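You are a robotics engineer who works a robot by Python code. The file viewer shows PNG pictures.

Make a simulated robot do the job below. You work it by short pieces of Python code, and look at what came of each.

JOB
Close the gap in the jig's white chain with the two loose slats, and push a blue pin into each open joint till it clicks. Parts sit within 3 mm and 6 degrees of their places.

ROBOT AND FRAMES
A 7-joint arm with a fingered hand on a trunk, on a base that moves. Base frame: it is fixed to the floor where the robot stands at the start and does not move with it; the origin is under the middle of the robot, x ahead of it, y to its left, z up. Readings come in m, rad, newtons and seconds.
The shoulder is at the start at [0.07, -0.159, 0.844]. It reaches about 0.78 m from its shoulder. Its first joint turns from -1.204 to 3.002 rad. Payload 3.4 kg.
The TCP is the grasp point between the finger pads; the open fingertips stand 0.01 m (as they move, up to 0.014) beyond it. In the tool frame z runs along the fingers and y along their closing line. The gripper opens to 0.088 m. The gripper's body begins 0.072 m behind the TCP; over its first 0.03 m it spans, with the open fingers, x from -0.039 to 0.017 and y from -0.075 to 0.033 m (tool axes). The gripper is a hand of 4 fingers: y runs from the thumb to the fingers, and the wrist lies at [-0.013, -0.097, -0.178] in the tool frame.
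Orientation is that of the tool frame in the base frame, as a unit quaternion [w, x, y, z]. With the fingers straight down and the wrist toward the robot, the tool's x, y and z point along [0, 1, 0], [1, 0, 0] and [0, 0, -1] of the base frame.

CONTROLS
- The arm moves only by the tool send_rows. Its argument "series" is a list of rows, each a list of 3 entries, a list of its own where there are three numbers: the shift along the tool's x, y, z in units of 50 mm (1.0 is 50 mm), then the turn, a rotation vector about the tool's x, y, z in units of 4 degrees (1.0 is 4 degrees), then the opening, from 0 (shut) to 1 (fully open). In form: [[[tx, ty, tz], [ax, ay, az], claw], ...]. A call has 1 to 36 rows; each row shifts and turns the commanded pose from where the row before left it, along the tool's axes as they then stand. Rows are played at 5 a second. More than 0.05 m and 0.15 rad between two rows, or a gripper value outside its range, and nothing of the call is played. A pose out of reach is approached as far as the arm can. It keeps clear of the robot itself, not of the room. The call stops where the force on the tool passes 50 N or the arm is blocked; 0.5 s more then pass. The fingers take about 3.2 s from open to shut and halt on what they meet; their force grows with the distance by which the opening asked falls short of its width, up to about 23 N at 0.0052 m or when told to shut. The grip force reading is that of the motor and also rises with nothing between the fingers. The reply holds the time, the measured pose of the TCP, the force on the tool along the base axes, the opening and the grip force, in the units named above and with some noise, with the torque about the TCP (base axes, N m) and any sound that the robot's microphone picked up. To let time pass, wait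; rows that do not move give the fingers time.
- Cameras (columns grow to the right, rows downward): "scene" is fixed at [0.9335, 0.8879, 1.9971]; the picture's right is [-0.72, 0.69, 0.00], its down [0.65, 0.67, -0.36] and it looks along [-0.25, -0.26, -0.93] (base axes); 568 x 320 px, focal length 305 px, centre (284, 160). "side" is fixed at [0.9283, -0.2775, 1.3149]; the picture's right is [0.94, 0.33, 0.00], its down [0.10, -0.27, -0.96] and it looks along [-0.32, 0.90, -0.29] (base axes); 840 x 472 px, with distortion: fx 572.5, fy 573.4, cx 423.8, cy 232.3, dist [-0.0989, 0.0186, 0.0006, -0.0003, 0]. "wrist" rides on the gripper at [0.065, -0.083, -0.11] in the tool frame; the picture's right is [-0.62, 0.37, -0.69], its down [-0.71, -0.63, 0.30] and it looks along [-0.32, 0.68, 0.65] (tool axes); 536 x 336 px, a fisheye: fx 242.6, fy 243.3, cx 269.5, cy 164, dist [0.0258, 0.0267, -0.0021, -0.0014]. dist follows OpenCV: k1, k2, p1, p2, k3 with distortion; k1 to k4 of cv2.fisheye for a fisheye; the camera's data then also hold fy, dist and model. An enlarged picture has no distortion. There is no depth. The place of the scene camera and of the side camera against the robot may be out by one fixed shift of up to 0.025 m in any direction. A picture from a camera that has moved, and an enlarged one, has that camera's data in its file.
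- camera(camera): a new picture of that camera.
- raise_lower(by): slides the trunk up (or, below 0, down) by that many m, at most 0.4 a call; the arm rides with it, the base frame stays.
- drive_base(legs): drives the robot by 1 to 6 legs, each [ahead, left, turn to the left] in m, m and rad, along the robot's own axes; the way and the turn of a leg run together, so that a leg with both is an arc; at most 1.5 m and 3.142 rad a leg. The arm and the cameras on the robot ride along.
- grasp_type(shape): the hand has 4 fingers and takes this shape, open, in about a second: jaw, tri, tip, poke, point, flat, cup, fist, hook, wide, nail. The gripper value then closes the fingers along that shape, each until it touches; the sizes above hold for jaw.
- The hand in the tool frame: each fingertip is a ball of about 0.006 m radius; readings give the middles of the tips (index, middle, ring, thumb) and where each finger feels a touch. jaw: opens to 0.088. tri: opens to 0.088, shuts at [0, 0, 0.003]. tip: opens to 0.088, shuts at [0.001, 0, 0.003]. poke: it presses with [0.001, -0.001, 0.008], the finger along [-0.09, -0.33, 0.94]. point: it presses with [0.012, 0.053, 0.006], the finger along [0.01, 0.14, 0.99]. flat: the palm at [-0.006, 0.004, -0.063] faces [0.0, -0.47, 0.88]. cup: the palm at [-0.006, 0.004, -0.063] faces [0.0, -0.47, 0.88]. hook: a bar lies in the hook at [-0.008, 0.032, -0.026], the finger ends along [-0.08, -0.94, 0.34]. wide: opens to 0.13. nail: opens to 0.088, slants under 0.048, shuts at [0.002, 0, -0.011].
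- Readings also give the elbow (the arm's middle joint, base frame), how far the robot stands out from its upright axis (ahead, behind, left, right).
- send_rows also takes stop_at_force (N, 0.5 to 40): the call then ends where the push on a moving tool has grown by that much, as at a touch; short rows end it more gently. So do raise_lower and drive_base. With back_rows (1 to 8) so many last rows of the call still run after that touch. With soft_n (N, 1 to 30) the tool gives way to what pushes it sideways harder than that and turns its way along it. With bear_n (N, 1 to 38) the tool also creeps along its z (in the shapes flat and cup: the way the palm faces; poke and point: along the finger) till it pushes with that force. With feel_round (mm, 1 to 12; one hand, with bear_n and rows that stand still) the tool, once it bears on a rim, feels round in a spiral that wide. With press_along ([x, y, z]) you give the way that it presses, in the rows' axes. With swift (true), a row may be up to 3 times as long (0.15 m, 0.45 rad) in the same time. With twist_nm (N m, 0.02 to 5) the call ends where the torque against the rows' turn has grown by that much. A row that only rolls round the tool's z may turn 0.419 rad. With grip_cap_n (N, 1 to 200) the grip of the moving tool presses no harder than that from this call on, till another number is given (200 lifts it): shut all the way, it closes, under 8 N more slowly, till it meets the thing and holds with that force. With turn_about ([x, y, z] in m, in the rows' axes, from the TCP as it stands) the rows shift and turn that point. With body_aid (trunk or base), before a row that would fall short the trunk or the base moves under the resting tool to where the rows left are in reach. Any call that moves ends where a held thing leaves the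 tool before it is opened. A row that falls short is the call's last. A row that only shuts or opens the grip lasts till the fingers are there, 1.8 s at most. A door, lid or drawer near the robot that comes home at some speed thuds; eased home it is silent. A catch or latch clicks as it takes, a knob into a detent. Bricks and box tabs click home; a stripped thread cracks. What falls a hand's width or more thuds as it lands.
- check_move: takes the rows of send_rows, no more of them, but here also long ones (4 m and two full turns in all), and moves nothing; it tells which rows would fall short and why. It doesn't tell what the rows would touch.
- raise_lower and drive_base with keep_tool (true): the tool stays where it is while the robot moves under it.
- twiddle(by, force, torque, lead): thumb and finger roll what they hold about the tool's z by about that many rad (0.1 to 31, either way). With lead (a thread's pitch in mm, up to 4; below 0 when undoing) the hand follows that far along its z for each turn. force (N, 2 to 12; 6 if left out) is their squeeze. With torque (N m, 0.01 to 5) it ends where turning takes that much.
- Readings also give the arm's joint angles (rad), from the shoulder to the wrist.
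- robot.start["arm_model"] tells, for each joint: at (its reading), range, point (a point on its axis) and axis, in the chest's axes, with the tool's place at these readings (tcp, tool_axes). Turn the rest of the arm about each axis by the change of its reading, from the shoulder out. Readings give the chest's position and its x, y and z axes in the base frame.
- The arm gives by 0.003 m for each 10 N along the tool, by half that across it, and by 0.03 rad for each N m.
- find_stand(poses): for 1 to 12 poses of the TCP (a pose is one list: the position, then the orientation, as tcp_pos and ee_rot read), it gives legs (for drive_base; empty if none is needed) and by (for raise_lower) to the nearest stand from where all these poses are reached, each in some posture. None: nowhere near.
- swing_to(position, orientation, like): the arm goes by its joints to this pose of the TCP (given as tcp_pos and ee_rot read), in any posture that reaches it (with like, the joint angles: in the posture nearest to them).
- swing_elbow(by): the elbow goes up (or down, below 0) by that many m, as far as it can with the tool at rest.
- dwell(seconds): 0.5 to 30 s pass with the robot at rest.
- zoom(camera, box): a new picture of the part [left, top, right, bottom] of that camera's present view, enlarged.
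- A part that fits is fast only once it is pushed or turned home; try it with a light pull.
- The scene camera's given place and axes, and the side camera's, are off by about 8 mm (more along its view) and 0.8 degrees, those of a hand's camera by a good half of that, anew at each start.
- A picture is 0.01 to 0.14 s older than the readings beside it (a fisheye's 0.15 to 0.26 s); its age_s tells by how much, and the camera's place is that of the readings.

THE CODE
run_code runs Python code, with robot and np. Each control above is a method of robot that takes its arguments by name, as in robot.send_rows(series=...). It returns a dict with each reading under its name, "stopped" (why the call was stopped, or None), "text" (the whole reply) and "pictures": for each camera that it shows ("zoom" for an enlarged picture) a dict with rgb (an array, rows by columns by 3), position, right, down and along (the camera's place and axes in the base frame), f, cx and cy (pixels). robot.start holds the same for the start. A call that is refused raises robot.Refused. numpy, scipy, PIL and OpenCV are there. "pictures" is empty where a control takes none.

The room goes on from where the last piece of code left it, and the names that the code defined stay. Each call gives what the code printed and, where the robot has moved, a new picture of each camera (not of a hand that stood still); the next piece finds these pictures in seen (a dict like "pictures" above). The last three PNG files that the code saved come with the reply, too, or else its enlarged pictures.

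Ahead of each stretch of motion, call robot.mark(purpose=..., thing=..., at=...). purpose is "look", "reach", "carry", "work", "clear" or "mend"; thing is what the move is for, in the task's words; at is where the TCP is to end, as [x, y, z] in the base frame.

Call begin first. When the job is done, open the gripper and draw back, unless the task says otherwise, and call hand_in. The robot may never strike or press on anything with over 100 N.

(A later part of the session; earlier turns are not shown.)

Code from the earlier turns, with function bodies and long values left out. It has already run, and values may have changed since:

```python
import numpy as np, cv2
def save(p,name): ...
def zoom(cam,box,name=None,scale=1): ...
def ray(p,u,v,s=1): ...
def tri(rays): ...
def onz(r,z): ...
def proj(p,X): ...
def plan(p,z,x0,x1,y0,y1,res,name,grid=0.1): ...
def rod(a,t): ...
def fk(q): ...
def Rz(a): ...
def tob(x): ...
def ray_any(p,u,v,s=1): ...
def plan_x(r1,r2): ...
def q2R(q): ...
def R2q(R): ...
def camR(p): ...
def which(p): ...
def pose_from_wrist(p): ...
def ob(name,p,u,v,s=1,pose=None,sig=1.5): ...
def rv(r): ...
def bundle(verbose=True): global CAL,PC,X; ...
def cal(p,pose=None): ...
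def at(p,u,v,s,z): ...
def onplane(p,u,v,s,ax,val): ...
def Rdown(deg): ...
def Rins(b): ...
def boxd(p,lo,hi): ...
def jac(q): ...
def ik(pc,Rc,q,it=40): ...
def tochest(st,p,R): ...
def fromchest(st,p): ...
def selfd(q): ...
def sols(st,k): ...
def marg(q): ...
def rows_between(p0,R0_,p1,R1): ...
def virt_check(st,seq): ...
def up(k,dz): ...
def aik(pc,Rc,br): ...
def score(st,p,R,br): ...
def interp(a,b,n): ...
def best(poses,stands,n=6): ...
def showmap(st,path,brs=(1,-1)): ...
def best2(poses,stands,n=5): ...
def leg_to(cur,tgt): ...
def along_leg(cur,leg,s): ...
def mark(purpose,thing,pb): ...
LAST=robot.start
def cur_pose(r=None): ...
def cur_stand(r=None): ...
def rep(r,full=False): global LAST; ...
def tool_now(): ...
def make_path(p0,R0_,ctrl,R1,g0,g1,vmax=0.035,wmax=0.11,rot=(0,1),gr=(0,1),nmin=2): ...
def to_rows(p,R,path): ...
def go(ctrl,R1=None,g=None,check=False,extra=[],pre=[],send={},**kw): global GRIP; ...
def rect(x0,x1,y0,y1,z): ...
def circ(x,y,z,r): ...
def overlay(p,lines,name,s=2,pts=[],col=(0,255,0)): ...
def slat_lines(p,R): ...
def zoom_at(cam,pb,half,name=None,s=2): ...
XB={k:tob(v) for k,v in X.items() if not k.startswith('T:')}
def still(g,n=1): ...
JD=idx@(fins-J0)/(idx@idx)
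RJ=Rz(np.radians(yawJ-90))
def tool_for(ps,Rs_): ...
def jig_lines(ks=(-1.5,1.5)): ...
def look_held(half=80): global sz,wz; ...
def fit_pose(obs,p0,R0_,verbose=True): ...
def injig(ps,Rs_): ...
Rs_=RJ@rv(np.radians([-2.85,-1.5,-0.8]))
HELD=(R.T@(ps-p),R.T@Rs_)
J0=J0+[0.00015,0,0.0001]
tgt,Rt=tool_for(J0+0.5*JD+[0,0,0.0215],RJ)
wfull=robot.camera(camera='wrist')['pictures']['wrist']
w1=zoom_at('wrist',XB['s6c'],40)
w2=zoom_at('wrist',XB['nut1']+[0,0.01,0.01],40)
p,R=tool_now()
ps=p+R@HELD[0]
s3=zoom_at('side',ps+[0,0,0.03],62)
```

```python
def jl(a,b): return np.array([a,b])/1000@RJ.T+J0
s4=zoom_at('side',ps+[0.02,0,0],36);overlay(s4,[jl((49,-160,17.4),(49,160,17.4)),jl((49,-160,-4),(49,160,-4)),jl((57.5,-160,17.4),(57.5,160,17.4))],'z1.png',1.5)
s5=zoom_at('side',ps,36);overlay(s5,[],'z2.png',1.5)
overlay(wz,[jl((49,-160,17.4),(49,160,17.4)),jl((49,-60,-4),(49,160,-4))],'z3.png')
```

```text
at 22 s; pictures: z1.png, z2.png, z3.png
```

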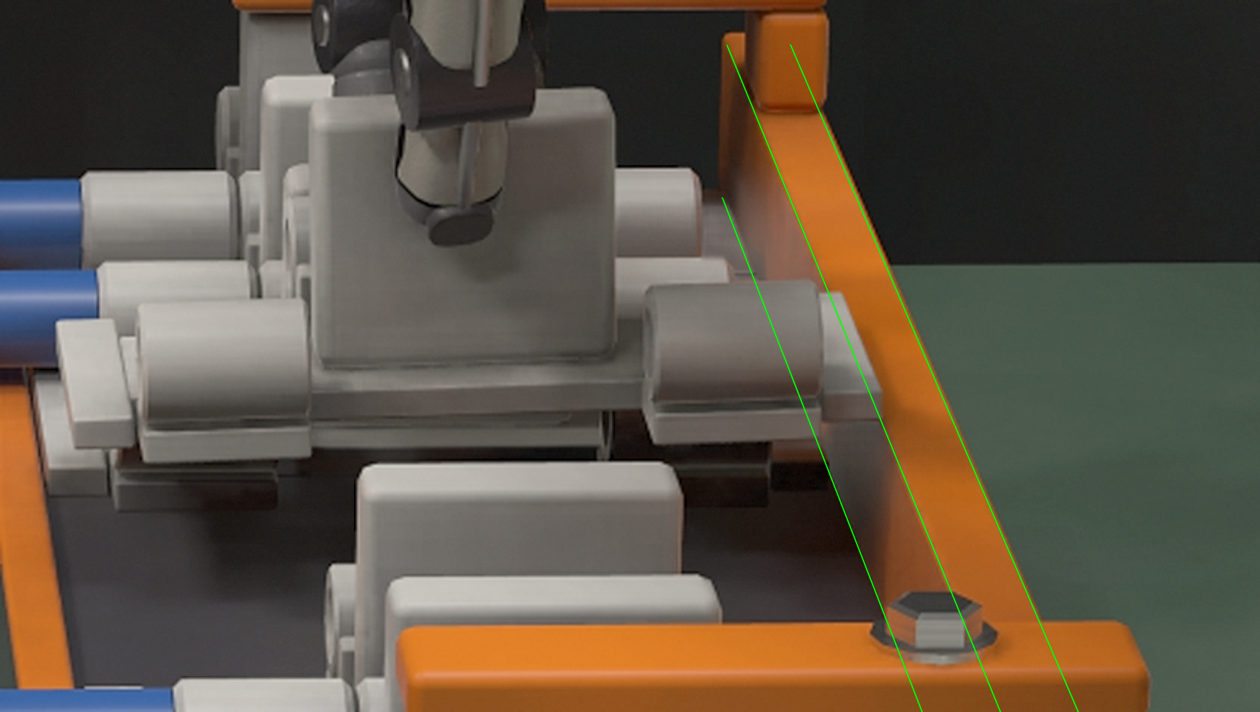

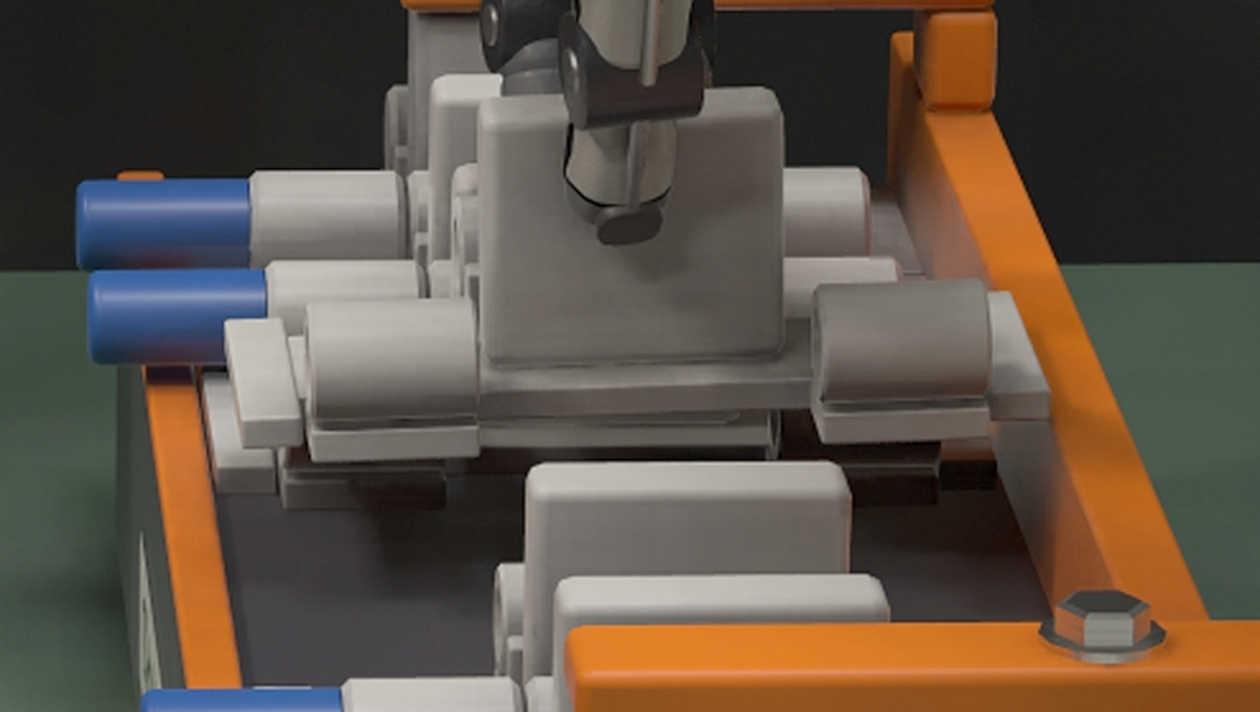

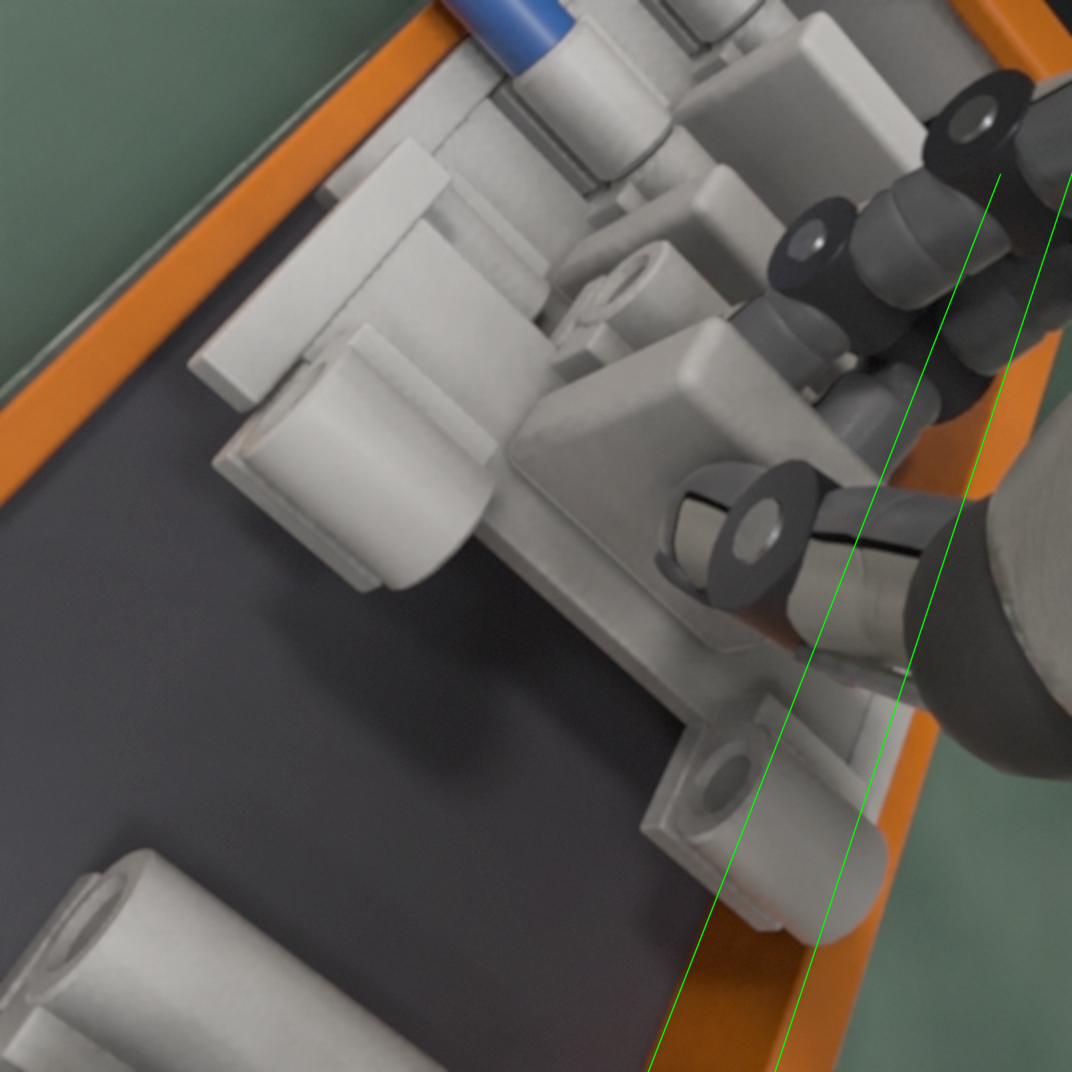

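```python
ty=-23.5
o=[(s5,1.5,(-48,18.3,0),(225,321)),(s5,1.5,(-48,-18.3,0),(246,418)),(s5,1.5,(48,-18.3,0),(1050,389)),(s5,1.5,(48,18.3,0),(1010,292)),(s5,1.5,(48,-18.3,-4),(1049,418)),
(s5,1.5,(-40,ty,-4),(311,461)),(s5,1.5,(-20,ty,-4),(479,457)),(s5,1.5,(20,ty,-4),(821,444)),(s5,1.5,(40,ty,-4),(988,436))]
ow=[(wz,2,(-48,-18.3,0),(204,350)),(wz,2,(-48,-18.3,-4),(188,364)),(wz,2,(-48,18.3,0),(409,138)),(wz,2,(-41,18.3,0),(451,178)),(wz,2,(-40,ty,-4),(212,463)),(wz,2,(-20,ty,-4),(362,593)),(wz,2,(20,ty,-4),(640,828)),(wz,2,(40,ty,-4),(761,932))]
ps,Rs_=fit_pose(o+ow,p+R@HELD[0],R@HELD[1]);injig(ps,Rs_)
for m,uv in [((-40,ty,-4),(285,511)),((-20,ty,-4),(446,508)),((40,ty,-4),(937,504)),((-48,-18.3,-4),(219,494)),((48,-18.3,-4),(996,488))]:
    print('   slat4',(proj(cal(s5),J0+1.5*JD+RJ@np.array(m)/1000)[0]*1.5-uv).round(1),end='')
print(proj(cal(wz),J0+1.5*JD+RJ@np.array([-48,-18.3,0])/1000)*2-[324,184])
```

```text
[[0.8, -0.0], [-6.9, -0.3], [0.9, -0.3], [4.3, 0.7], [1.9, 2.7], [-1.4, 0.6], [0.3, -1.4], [-2.4, -0.6], [0.4, 1.4], [-5.1, 3.0], [-5.5, 2.0], [-0.3, -2.4], [2.0, 1.1], [-0.9, -3.7], [3.4, -2.0], [1.5, -1.4], [4.5, 0.4]]
in jig frame [ 0.59 17.36 21.22] [ 0.08 -1.96 -0.57]
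   slat4 [-1.2 -0.6]   slat4 [1.3 1.3]   slat4 [0.3 2.1]   slat4 [-2.8  2.9]   slat4 [1.2 3.7][[ 9.9117 -4.2701]]
at 22 s; pictures: none, as the robot has not moved
```

```python
p,R=tool_now();HELD=(R.T@(ps-p),R.T@Rs_)
tgt,Rt=tool_for(J0+0.5*JD+[-0.0003,-0.0006,0.0225],RJ)
r=go([tgt],Rt,vmax=0.006,nmin=3,extra=still(0,1))
look_held()
```

```text
t 22.7 stopped None p [0.893  0.5595 0.9546] F [ 0.1 -0.1 -0.7] T [ 0.02 -0.02 -0.01] w 0.0072 g 13.9
  y [-0.0192  0.9986  0.0496] z [-0.0688  0.0482 -0.9965] q [1.906, 0.712, 1.168, 2.101, 1.424, 0.628, -2.611] elb [0.99 0.18 1.21] st [ 0.567  0.279 34.962  1.137]
  tips [[0.0077, 0.0078, 0.0033], [-0.008, 0.009, 0.0035], [-0.0212, -0.0037, -0.0545], [0.0002, -0.0089, 0.0014]] {'touch': [[0.0075, 0.0044, 0.0033], [-0.0081, 0.005, 0.0032], None, [0.0001, -0.0048, 0.0022]], "joints allow a turn about the tool's z of": [6.283, -0.175]}
  rows 4 now [0.8924 0.5604 0.9533] err mm [-0.7  0.1  0.1] deg [-0.01  0.19  0.38]
slat in jig frame [-1.1 18.5 22.6] [-0.01  0.19  0.38]
at 23 s; pictures: scene, wrist, side, z1.png, z2.png
```

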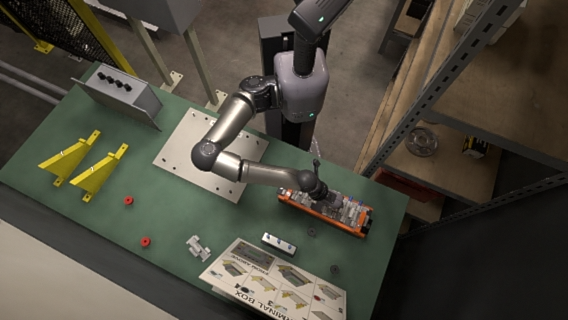

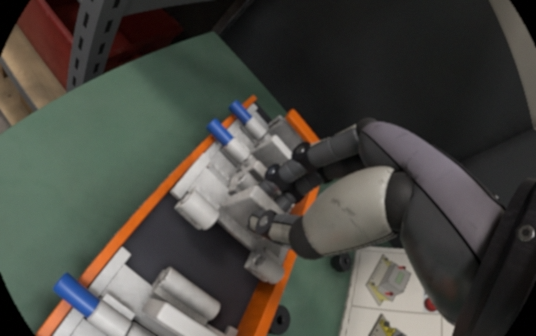

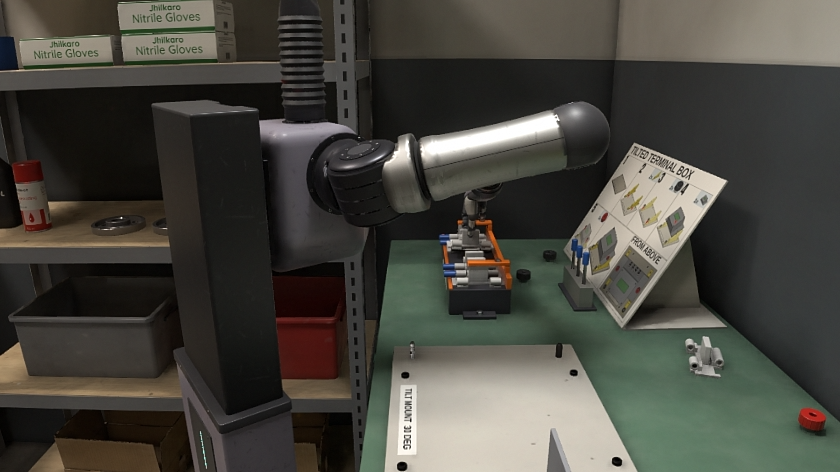

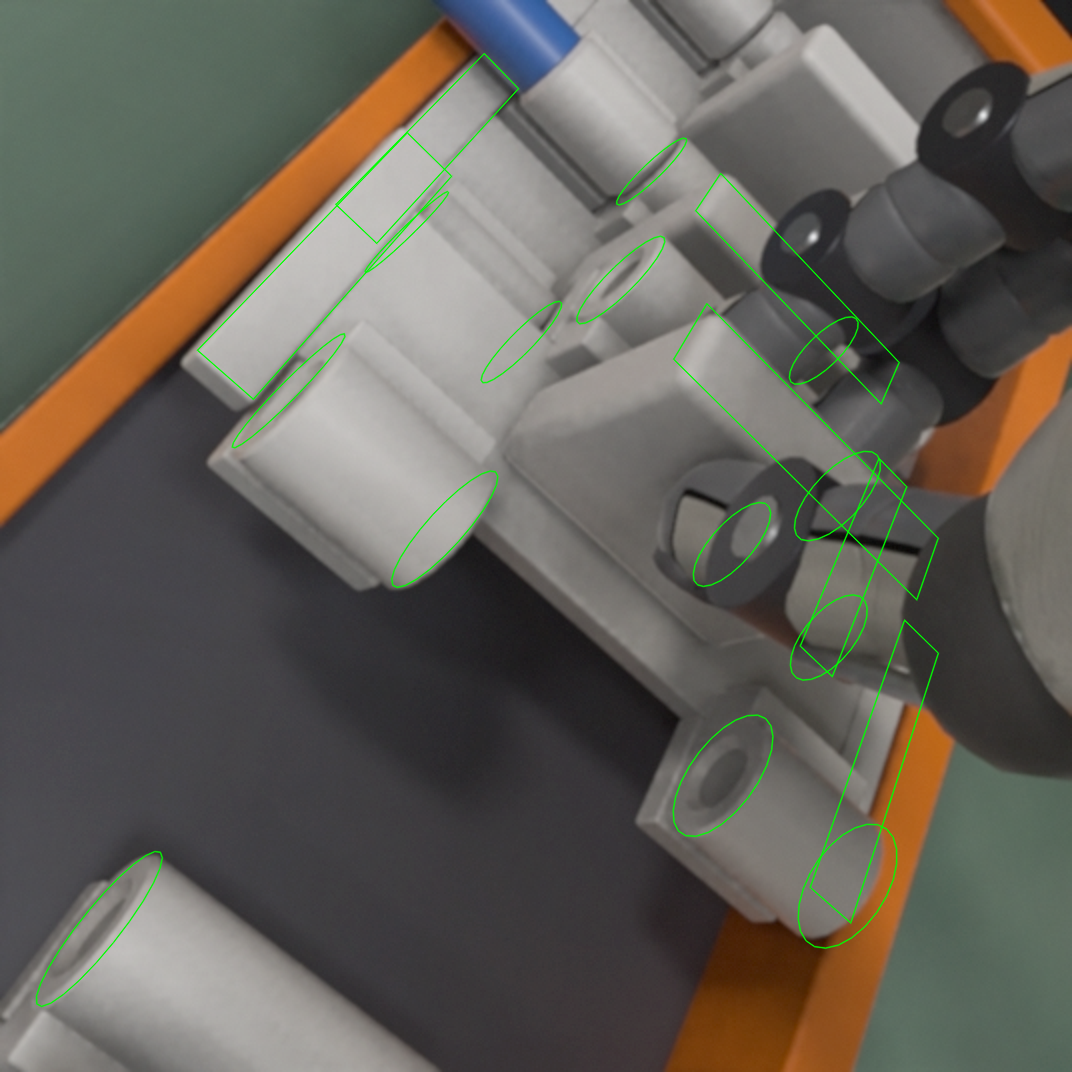

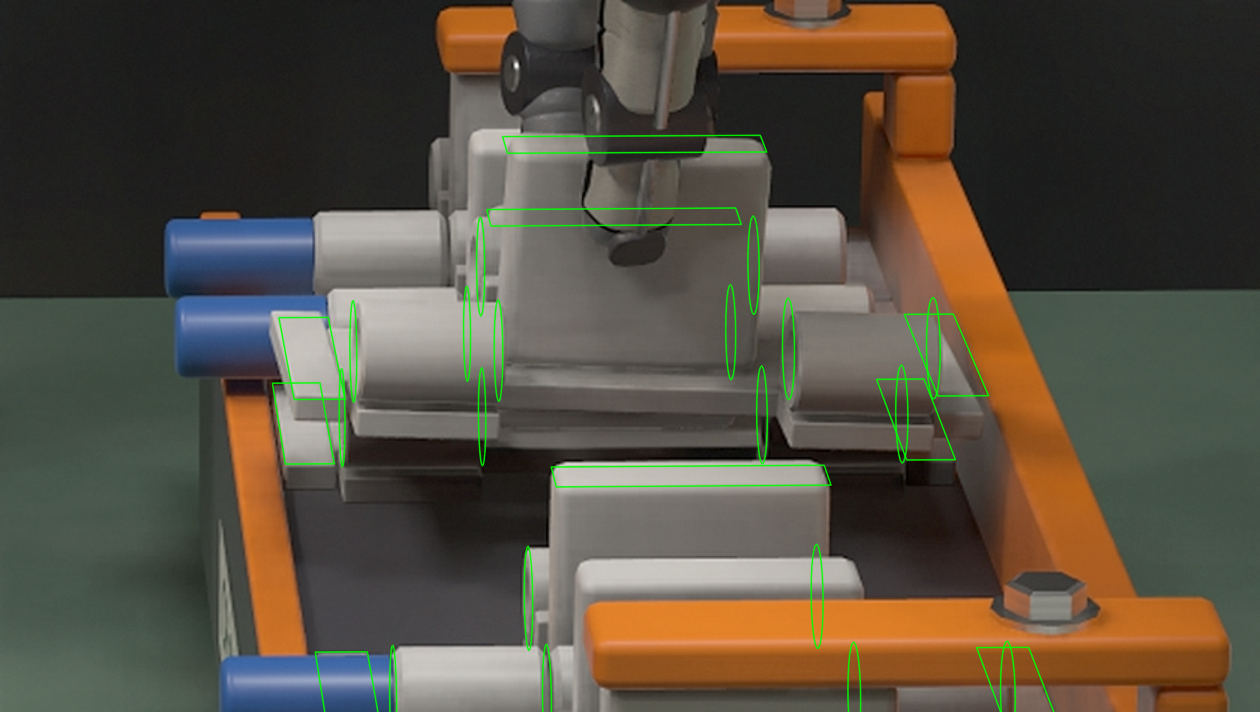

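```python
overlay(wz,[],'z1.png');overlay(sz,[],'z2.png',1.5)
p,R=tool_now();cz=zoom_at('scene',p+R@HELD[0],30);overlay(cz,jig_lines(),'z3.png',2)
```

```text
at 23 s; pictures: z1.png, z2.png, z3.png
```

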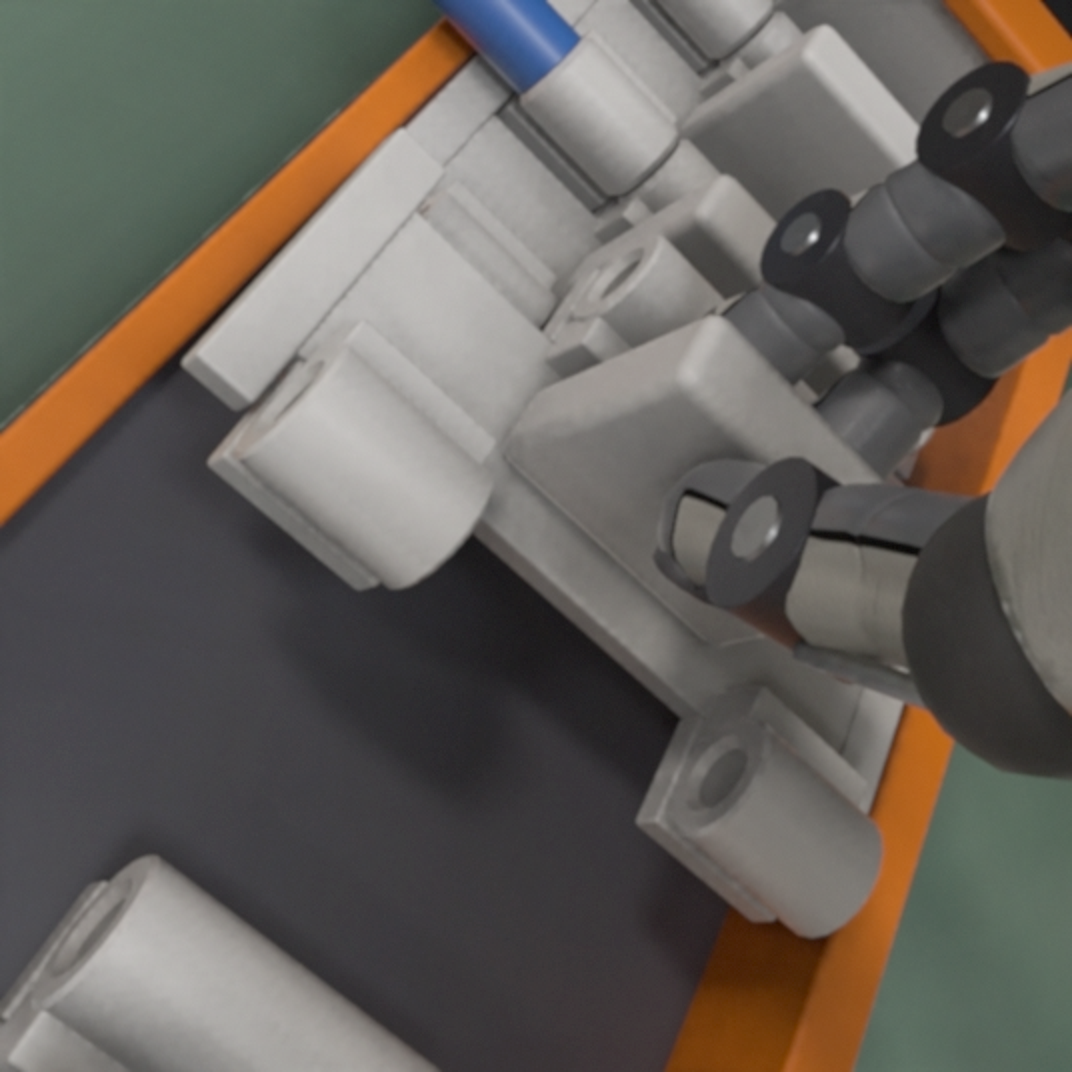

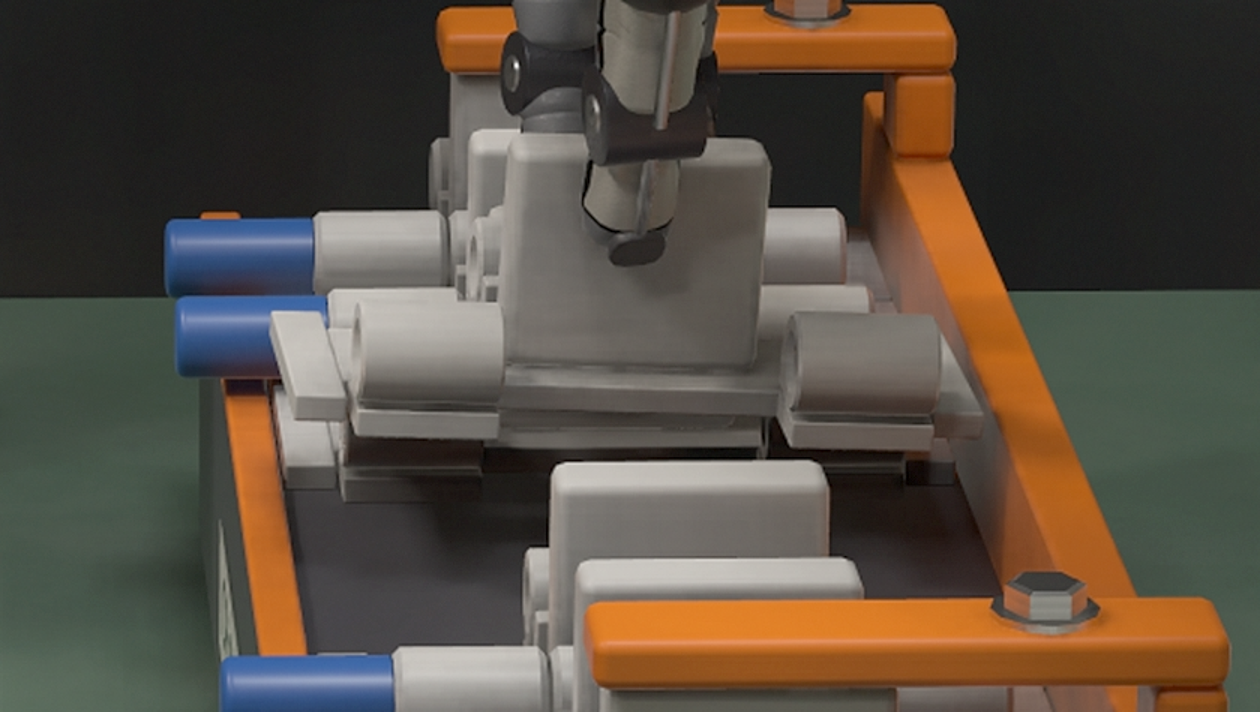

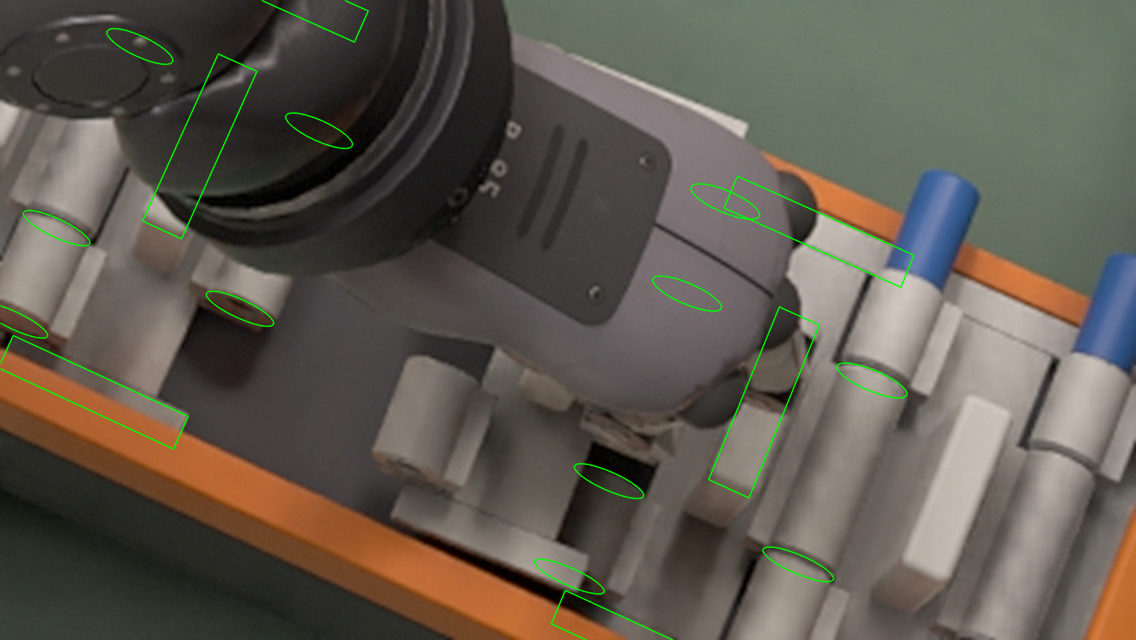

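```python
o=[(sz,1.5,(-48,18.3,0),(271,311)),(sz,1.5,(-48,-18.3,0),(296,391)),(sz,1.5,(48,-18.3,0),(982,411)),(sz,1.5,(48,-18.3,-4),(980,437)),
(sz,1.5,(-40,ty,-4),(354,435)),(sz,1.5,(-20,ty,-4),(497,440)),(sz,1.5,(20,ty,-4),(789,447)),(sz,1.5,(40,ty,-4),(932,451))]
ow=[(wz,2,(-48,-18.3,0),(196,348)),(wz,2,(-48,-18.3,-4),(180,363)),(wz,2,(-48,18.3,0),(402,127)),(wz,2,(-41,18.3,0),(444,168)),(wz,2,(-40,ty,-4),(207,462)),(wz,2,(-20,ty,-4),(358,591)),(wz,2,(20,ty,-4),(636,821)),(wz,2,(40,ty,-4),(754,923))]
oc=[(cz,2,(48,-18.3,0),(393,511)),(cz,2,(48,18.3,0),(572,590)),(cz,2,(-48,18.3,0),(748,123))]
ps,Rs_=fit_pose(o+ow,p+R@HELD[0],R@HELD[1]);injig(ps,Rs_)
ps,Rs_=fit_pose(o+ow+oc,p+R@HELD[0],R@HELD[1]);injig(ps,Rs_)
```

```text
[[1.9, -0.1], [-2.0, 1.4], [3.2, 0.1], [3.0, 1.5], [-0.5, -1.4], [1.3, -2.6], [-1.7, -1.8], [-0.6, -2.0], [-0.9, 4.4], [-2.9, 1.3], [-0.0, 0.3], [2.3, 3.4], [-0.2, -2.8], [3.1, -1.0], [-3.6, -1.1], [-1.8, -1.6]]
in jig frame [-1.71 18.55 22.01] [-0.09  2.57  1.66]
[[0.9, -0.8], [-2.0, 1.3], [2.8, -0.1], [2.5, 1.2], [-0.4, -1.5], [1.4, -2.7], [-1.9, -2.0], [-0.9, -2.1], [-1.4, 4.9], [-3.4, 1.7], [-0.8, -0.7], [1.6, 2.4], [-0.4, -2.4], [3.3, -1.2], [-3.1, -2.7], [-1.3, -3.9], [-7.0, 2.4], [-1.6, 1.4], [-0.8, 2.3]]
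in jig frame [-1.79 18.65 22.05] [0.04 2.64 1.88]
at 23 s; pictures: none, as the robot has not moved
```

```python
HELD=(R.T@(ps-p),R.T@Rs_)
tgt,Rt=tool_for(J0+0.5*JD+[-0.0003,-0.0003,0.0198],RJ)
r=go([tgt],Rt,vmax=0.006,nmin=3)
look_held()
```

```text
t 23.7 stopped None p [0.8929 0.5607 0.9528] F [ 0.2 -0.2 -0.8] T [0. 0. 0.] w 0.007 g 14.3
  y [0.0125 0.9989 0.0442] z [-0.0202  0.0444 -0.9988] q [1.918, 0.691, 1.157, 2.124, 1.306, 0.661, -2.485] elb [0.99 0.18 1.21] st [ 0.567  0.279 34.962  1.137]
  tips [[0.0077, 0.0078, 0.0033], [-0.008, 0.009, 0.0035], [-0.0212, -0.0037, -0.0545], [0.0002, -0.0089, 0.0014]] {'touch': [[0.0074, 0.005, 0.0029], [-0.0081, 0.0051, 0.0024], None, [-0.0003, -0.0052, 0.0029]], "joints allow a turn about the tool's z of": [5.934, -0.175]}
  rows 3 now [0.8931 0.5615 0.9516] err mm [0.5 0.9 0.6] deg [-0.22 -0.09 -0.1 ]
slat in jig frame [ 0.3 19.6 20.4] [-0.22 -0.09 -0.1 ]
at 24 s; pictures: scene, wrist, side, z1.png, z2.png
```

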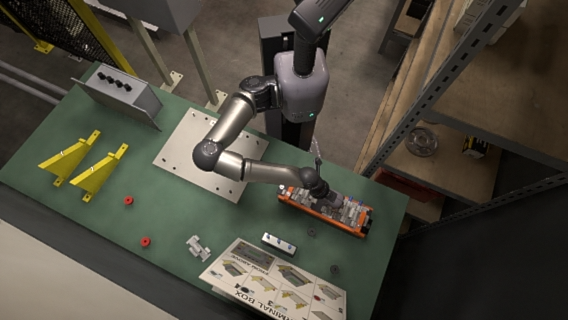

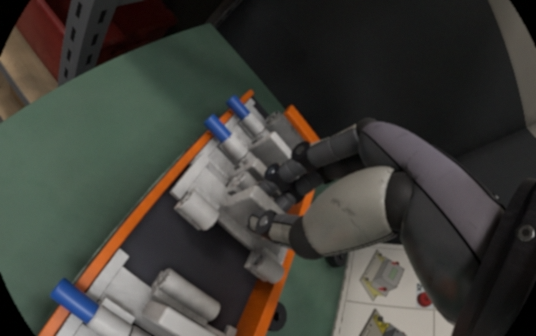

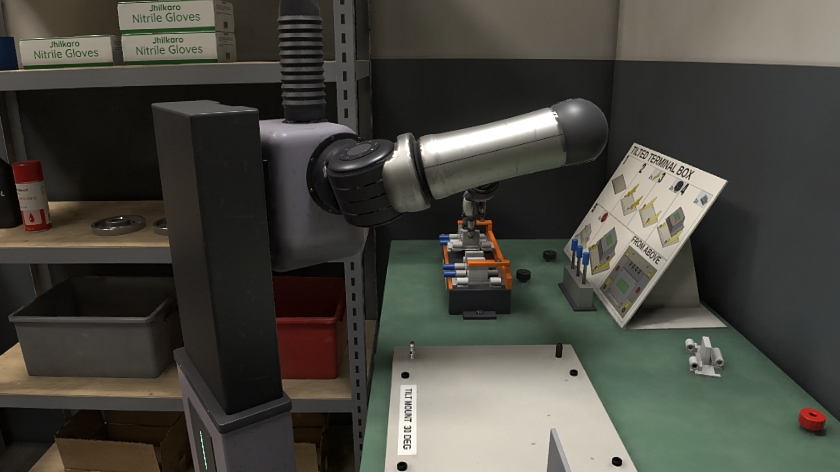

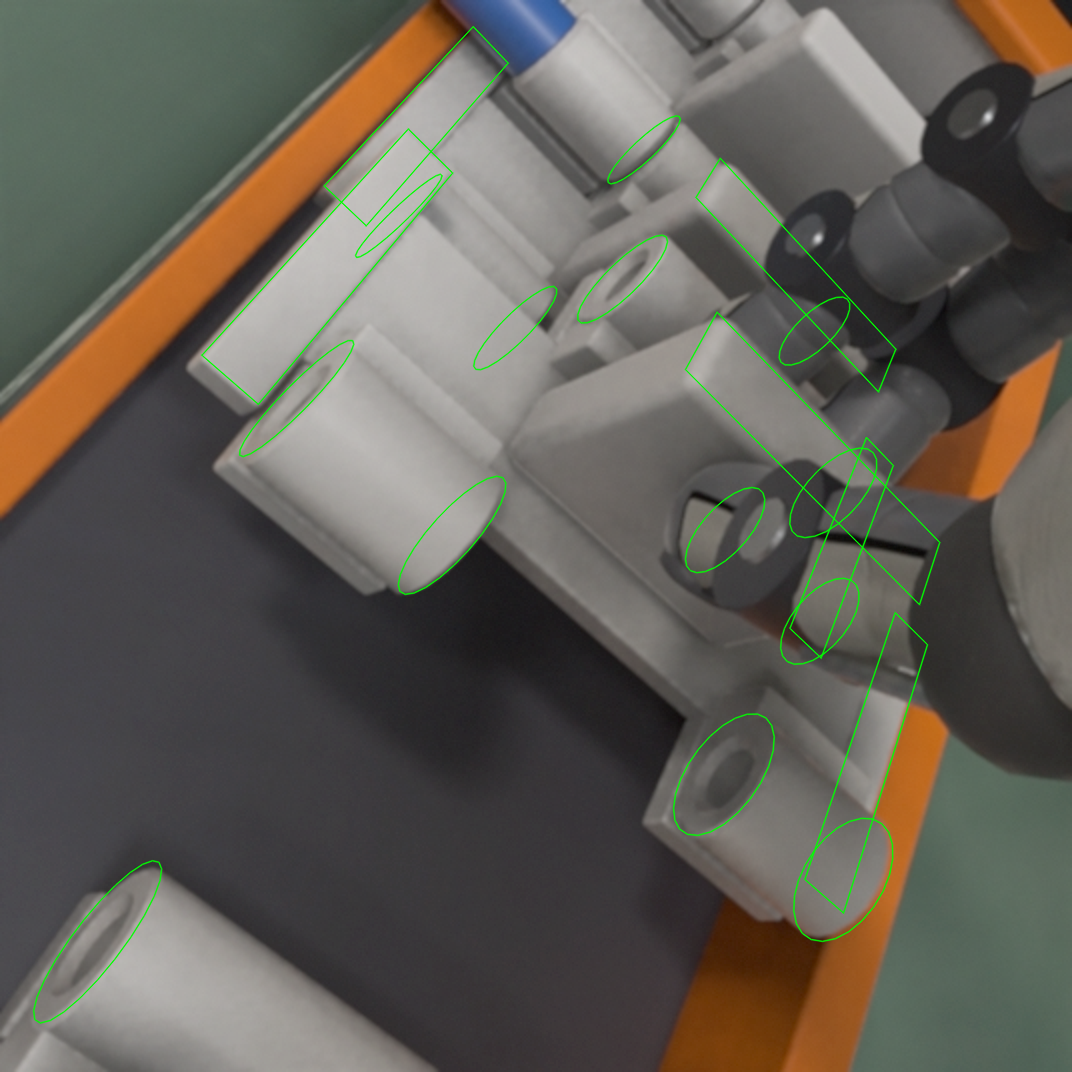

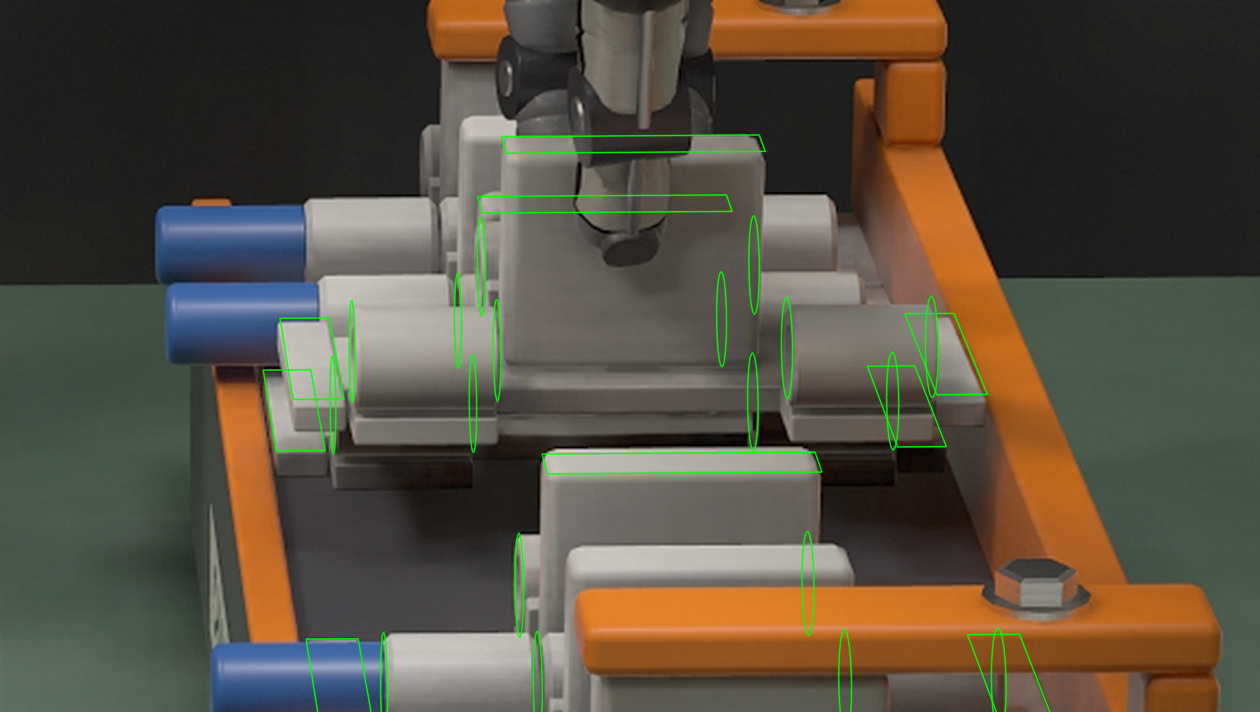

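```python
p,R=tool_now()
tgt,Rt=tool_for(J0+0.5*JD+[0.0001,0,-0.0005],RJ)
r=go([[tgt[0],tgt[1],p[2]-0.004],tgt],R,vmax=0.004,send=dict(stop_at_force=4))
look_held()
```

```text
t 25.6 stopped None p [0.8938 0.559  0.9313] F [-0.4  0.   0.9] T [-0.    0.02  0.02] w 0.0074 g 13.8
  y [0.0105 0.999  0.0439] z [-0.0182  0.0441 -0.9989] q [1.878, 0.684, 1.129, 2.122, 1.223, 0.637, -2.445] elb [0.99 0.19 1.2 ] st [ 0.567  0.279 34.962  1.137]
  tips [[0.0074, 0.0085, 0.0036], [-0.008, 0.009, 0.0035], [-0.0212, -0.0037, -0.0545], [0.0002, -0.0089, 0.0014]] {'touch': [[0.0067, 0.0046, 0.0035], [-0.008, 0.0053, 0.003], None, [0.0006, -0.0049, 0.0021]], "joints allow a turn about the tool's z of": [6.283, -0.175]}
  rows 8 now [0.8929 0.5598 0.9309] err mm [-0.1 -1.1  0.2] deg [ 0.07 -0.06 -0.  ]
slat in jig frame [ 0.1 17.9 -0.3] [-0.16 -0.15 -0.1 ]
at 26 s; pictures: scene, wrist, side, z1.png, z2.png
```

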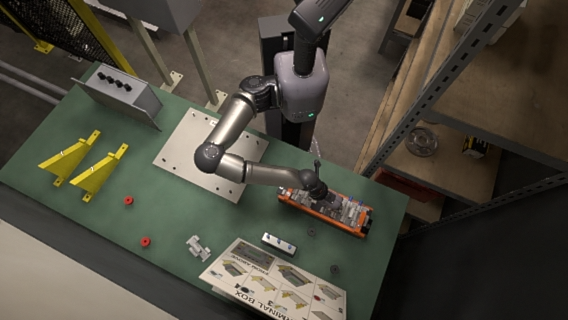

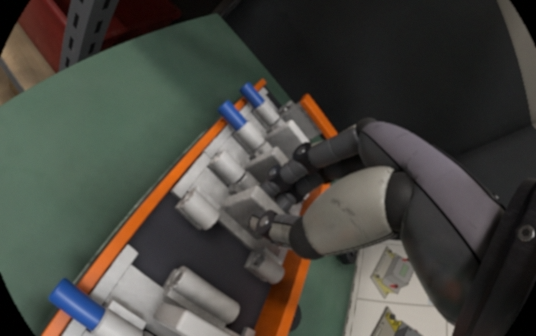

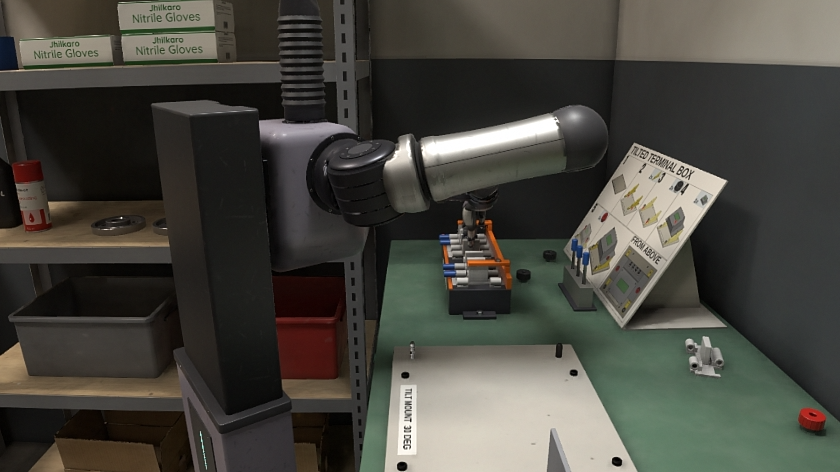

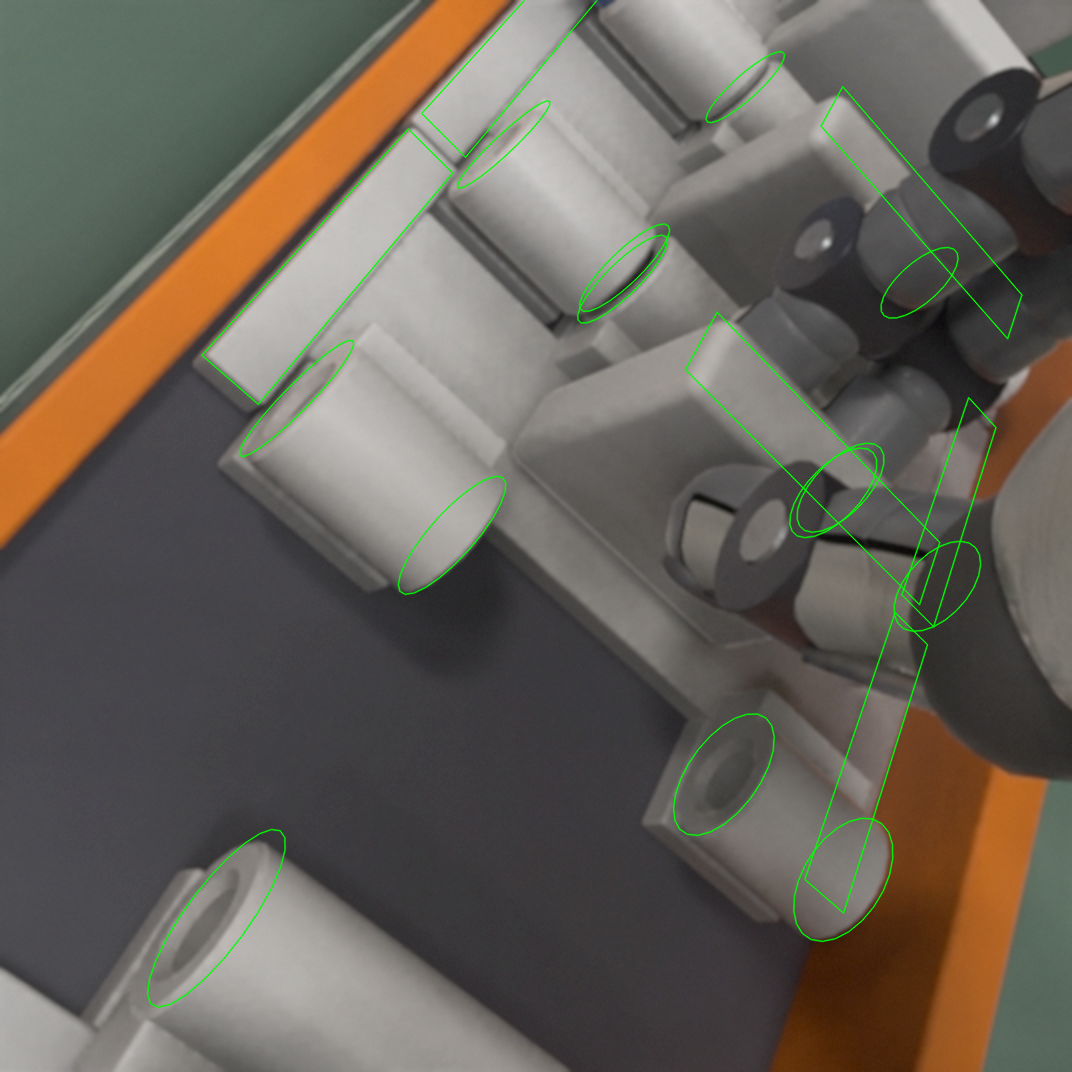

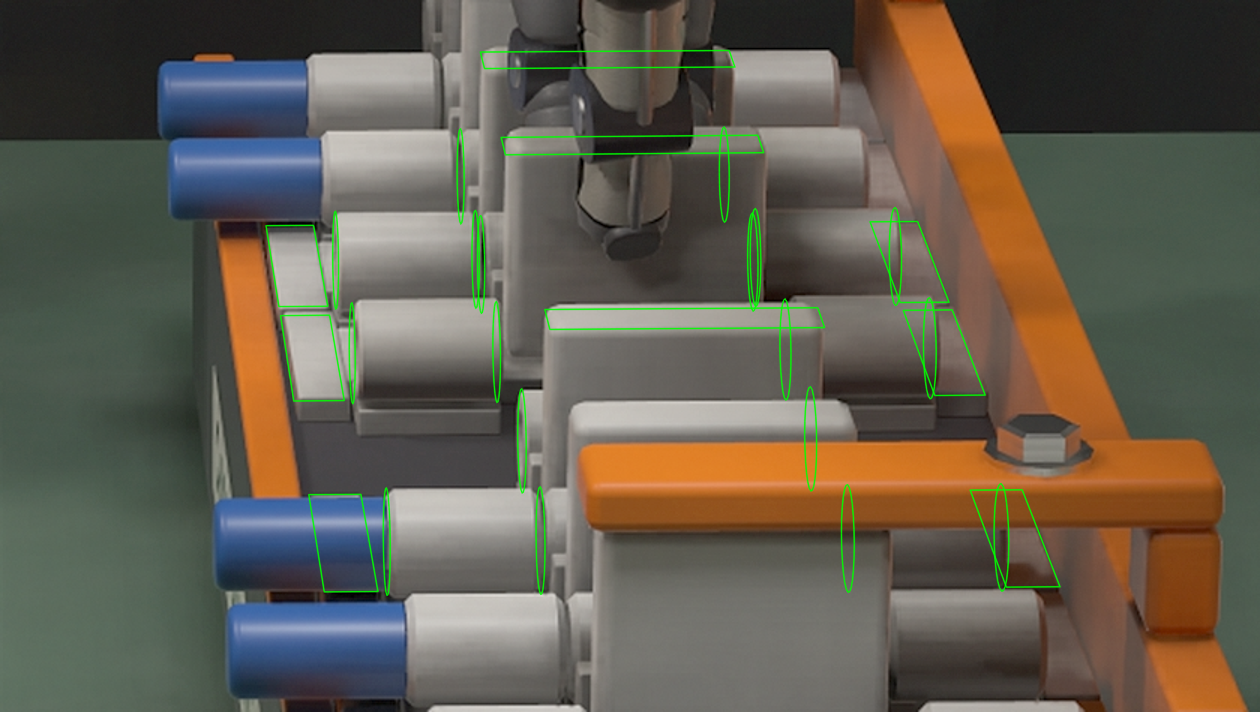

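```python
def J(x,y,z): return J0+RJ@np.array([x,y,z])/1000
w1=zoom_at('wrist',J(-32,45,4),44);overlay(w1,[],'z1.png')
cz=zoom_at('scene',J(20,30,0),30);overlay(cz,jig_lines((0.5,1.5,-1.5)),'z2.png',2)
```

```text
at 26 s; pictures: z1.png, z2.png
```

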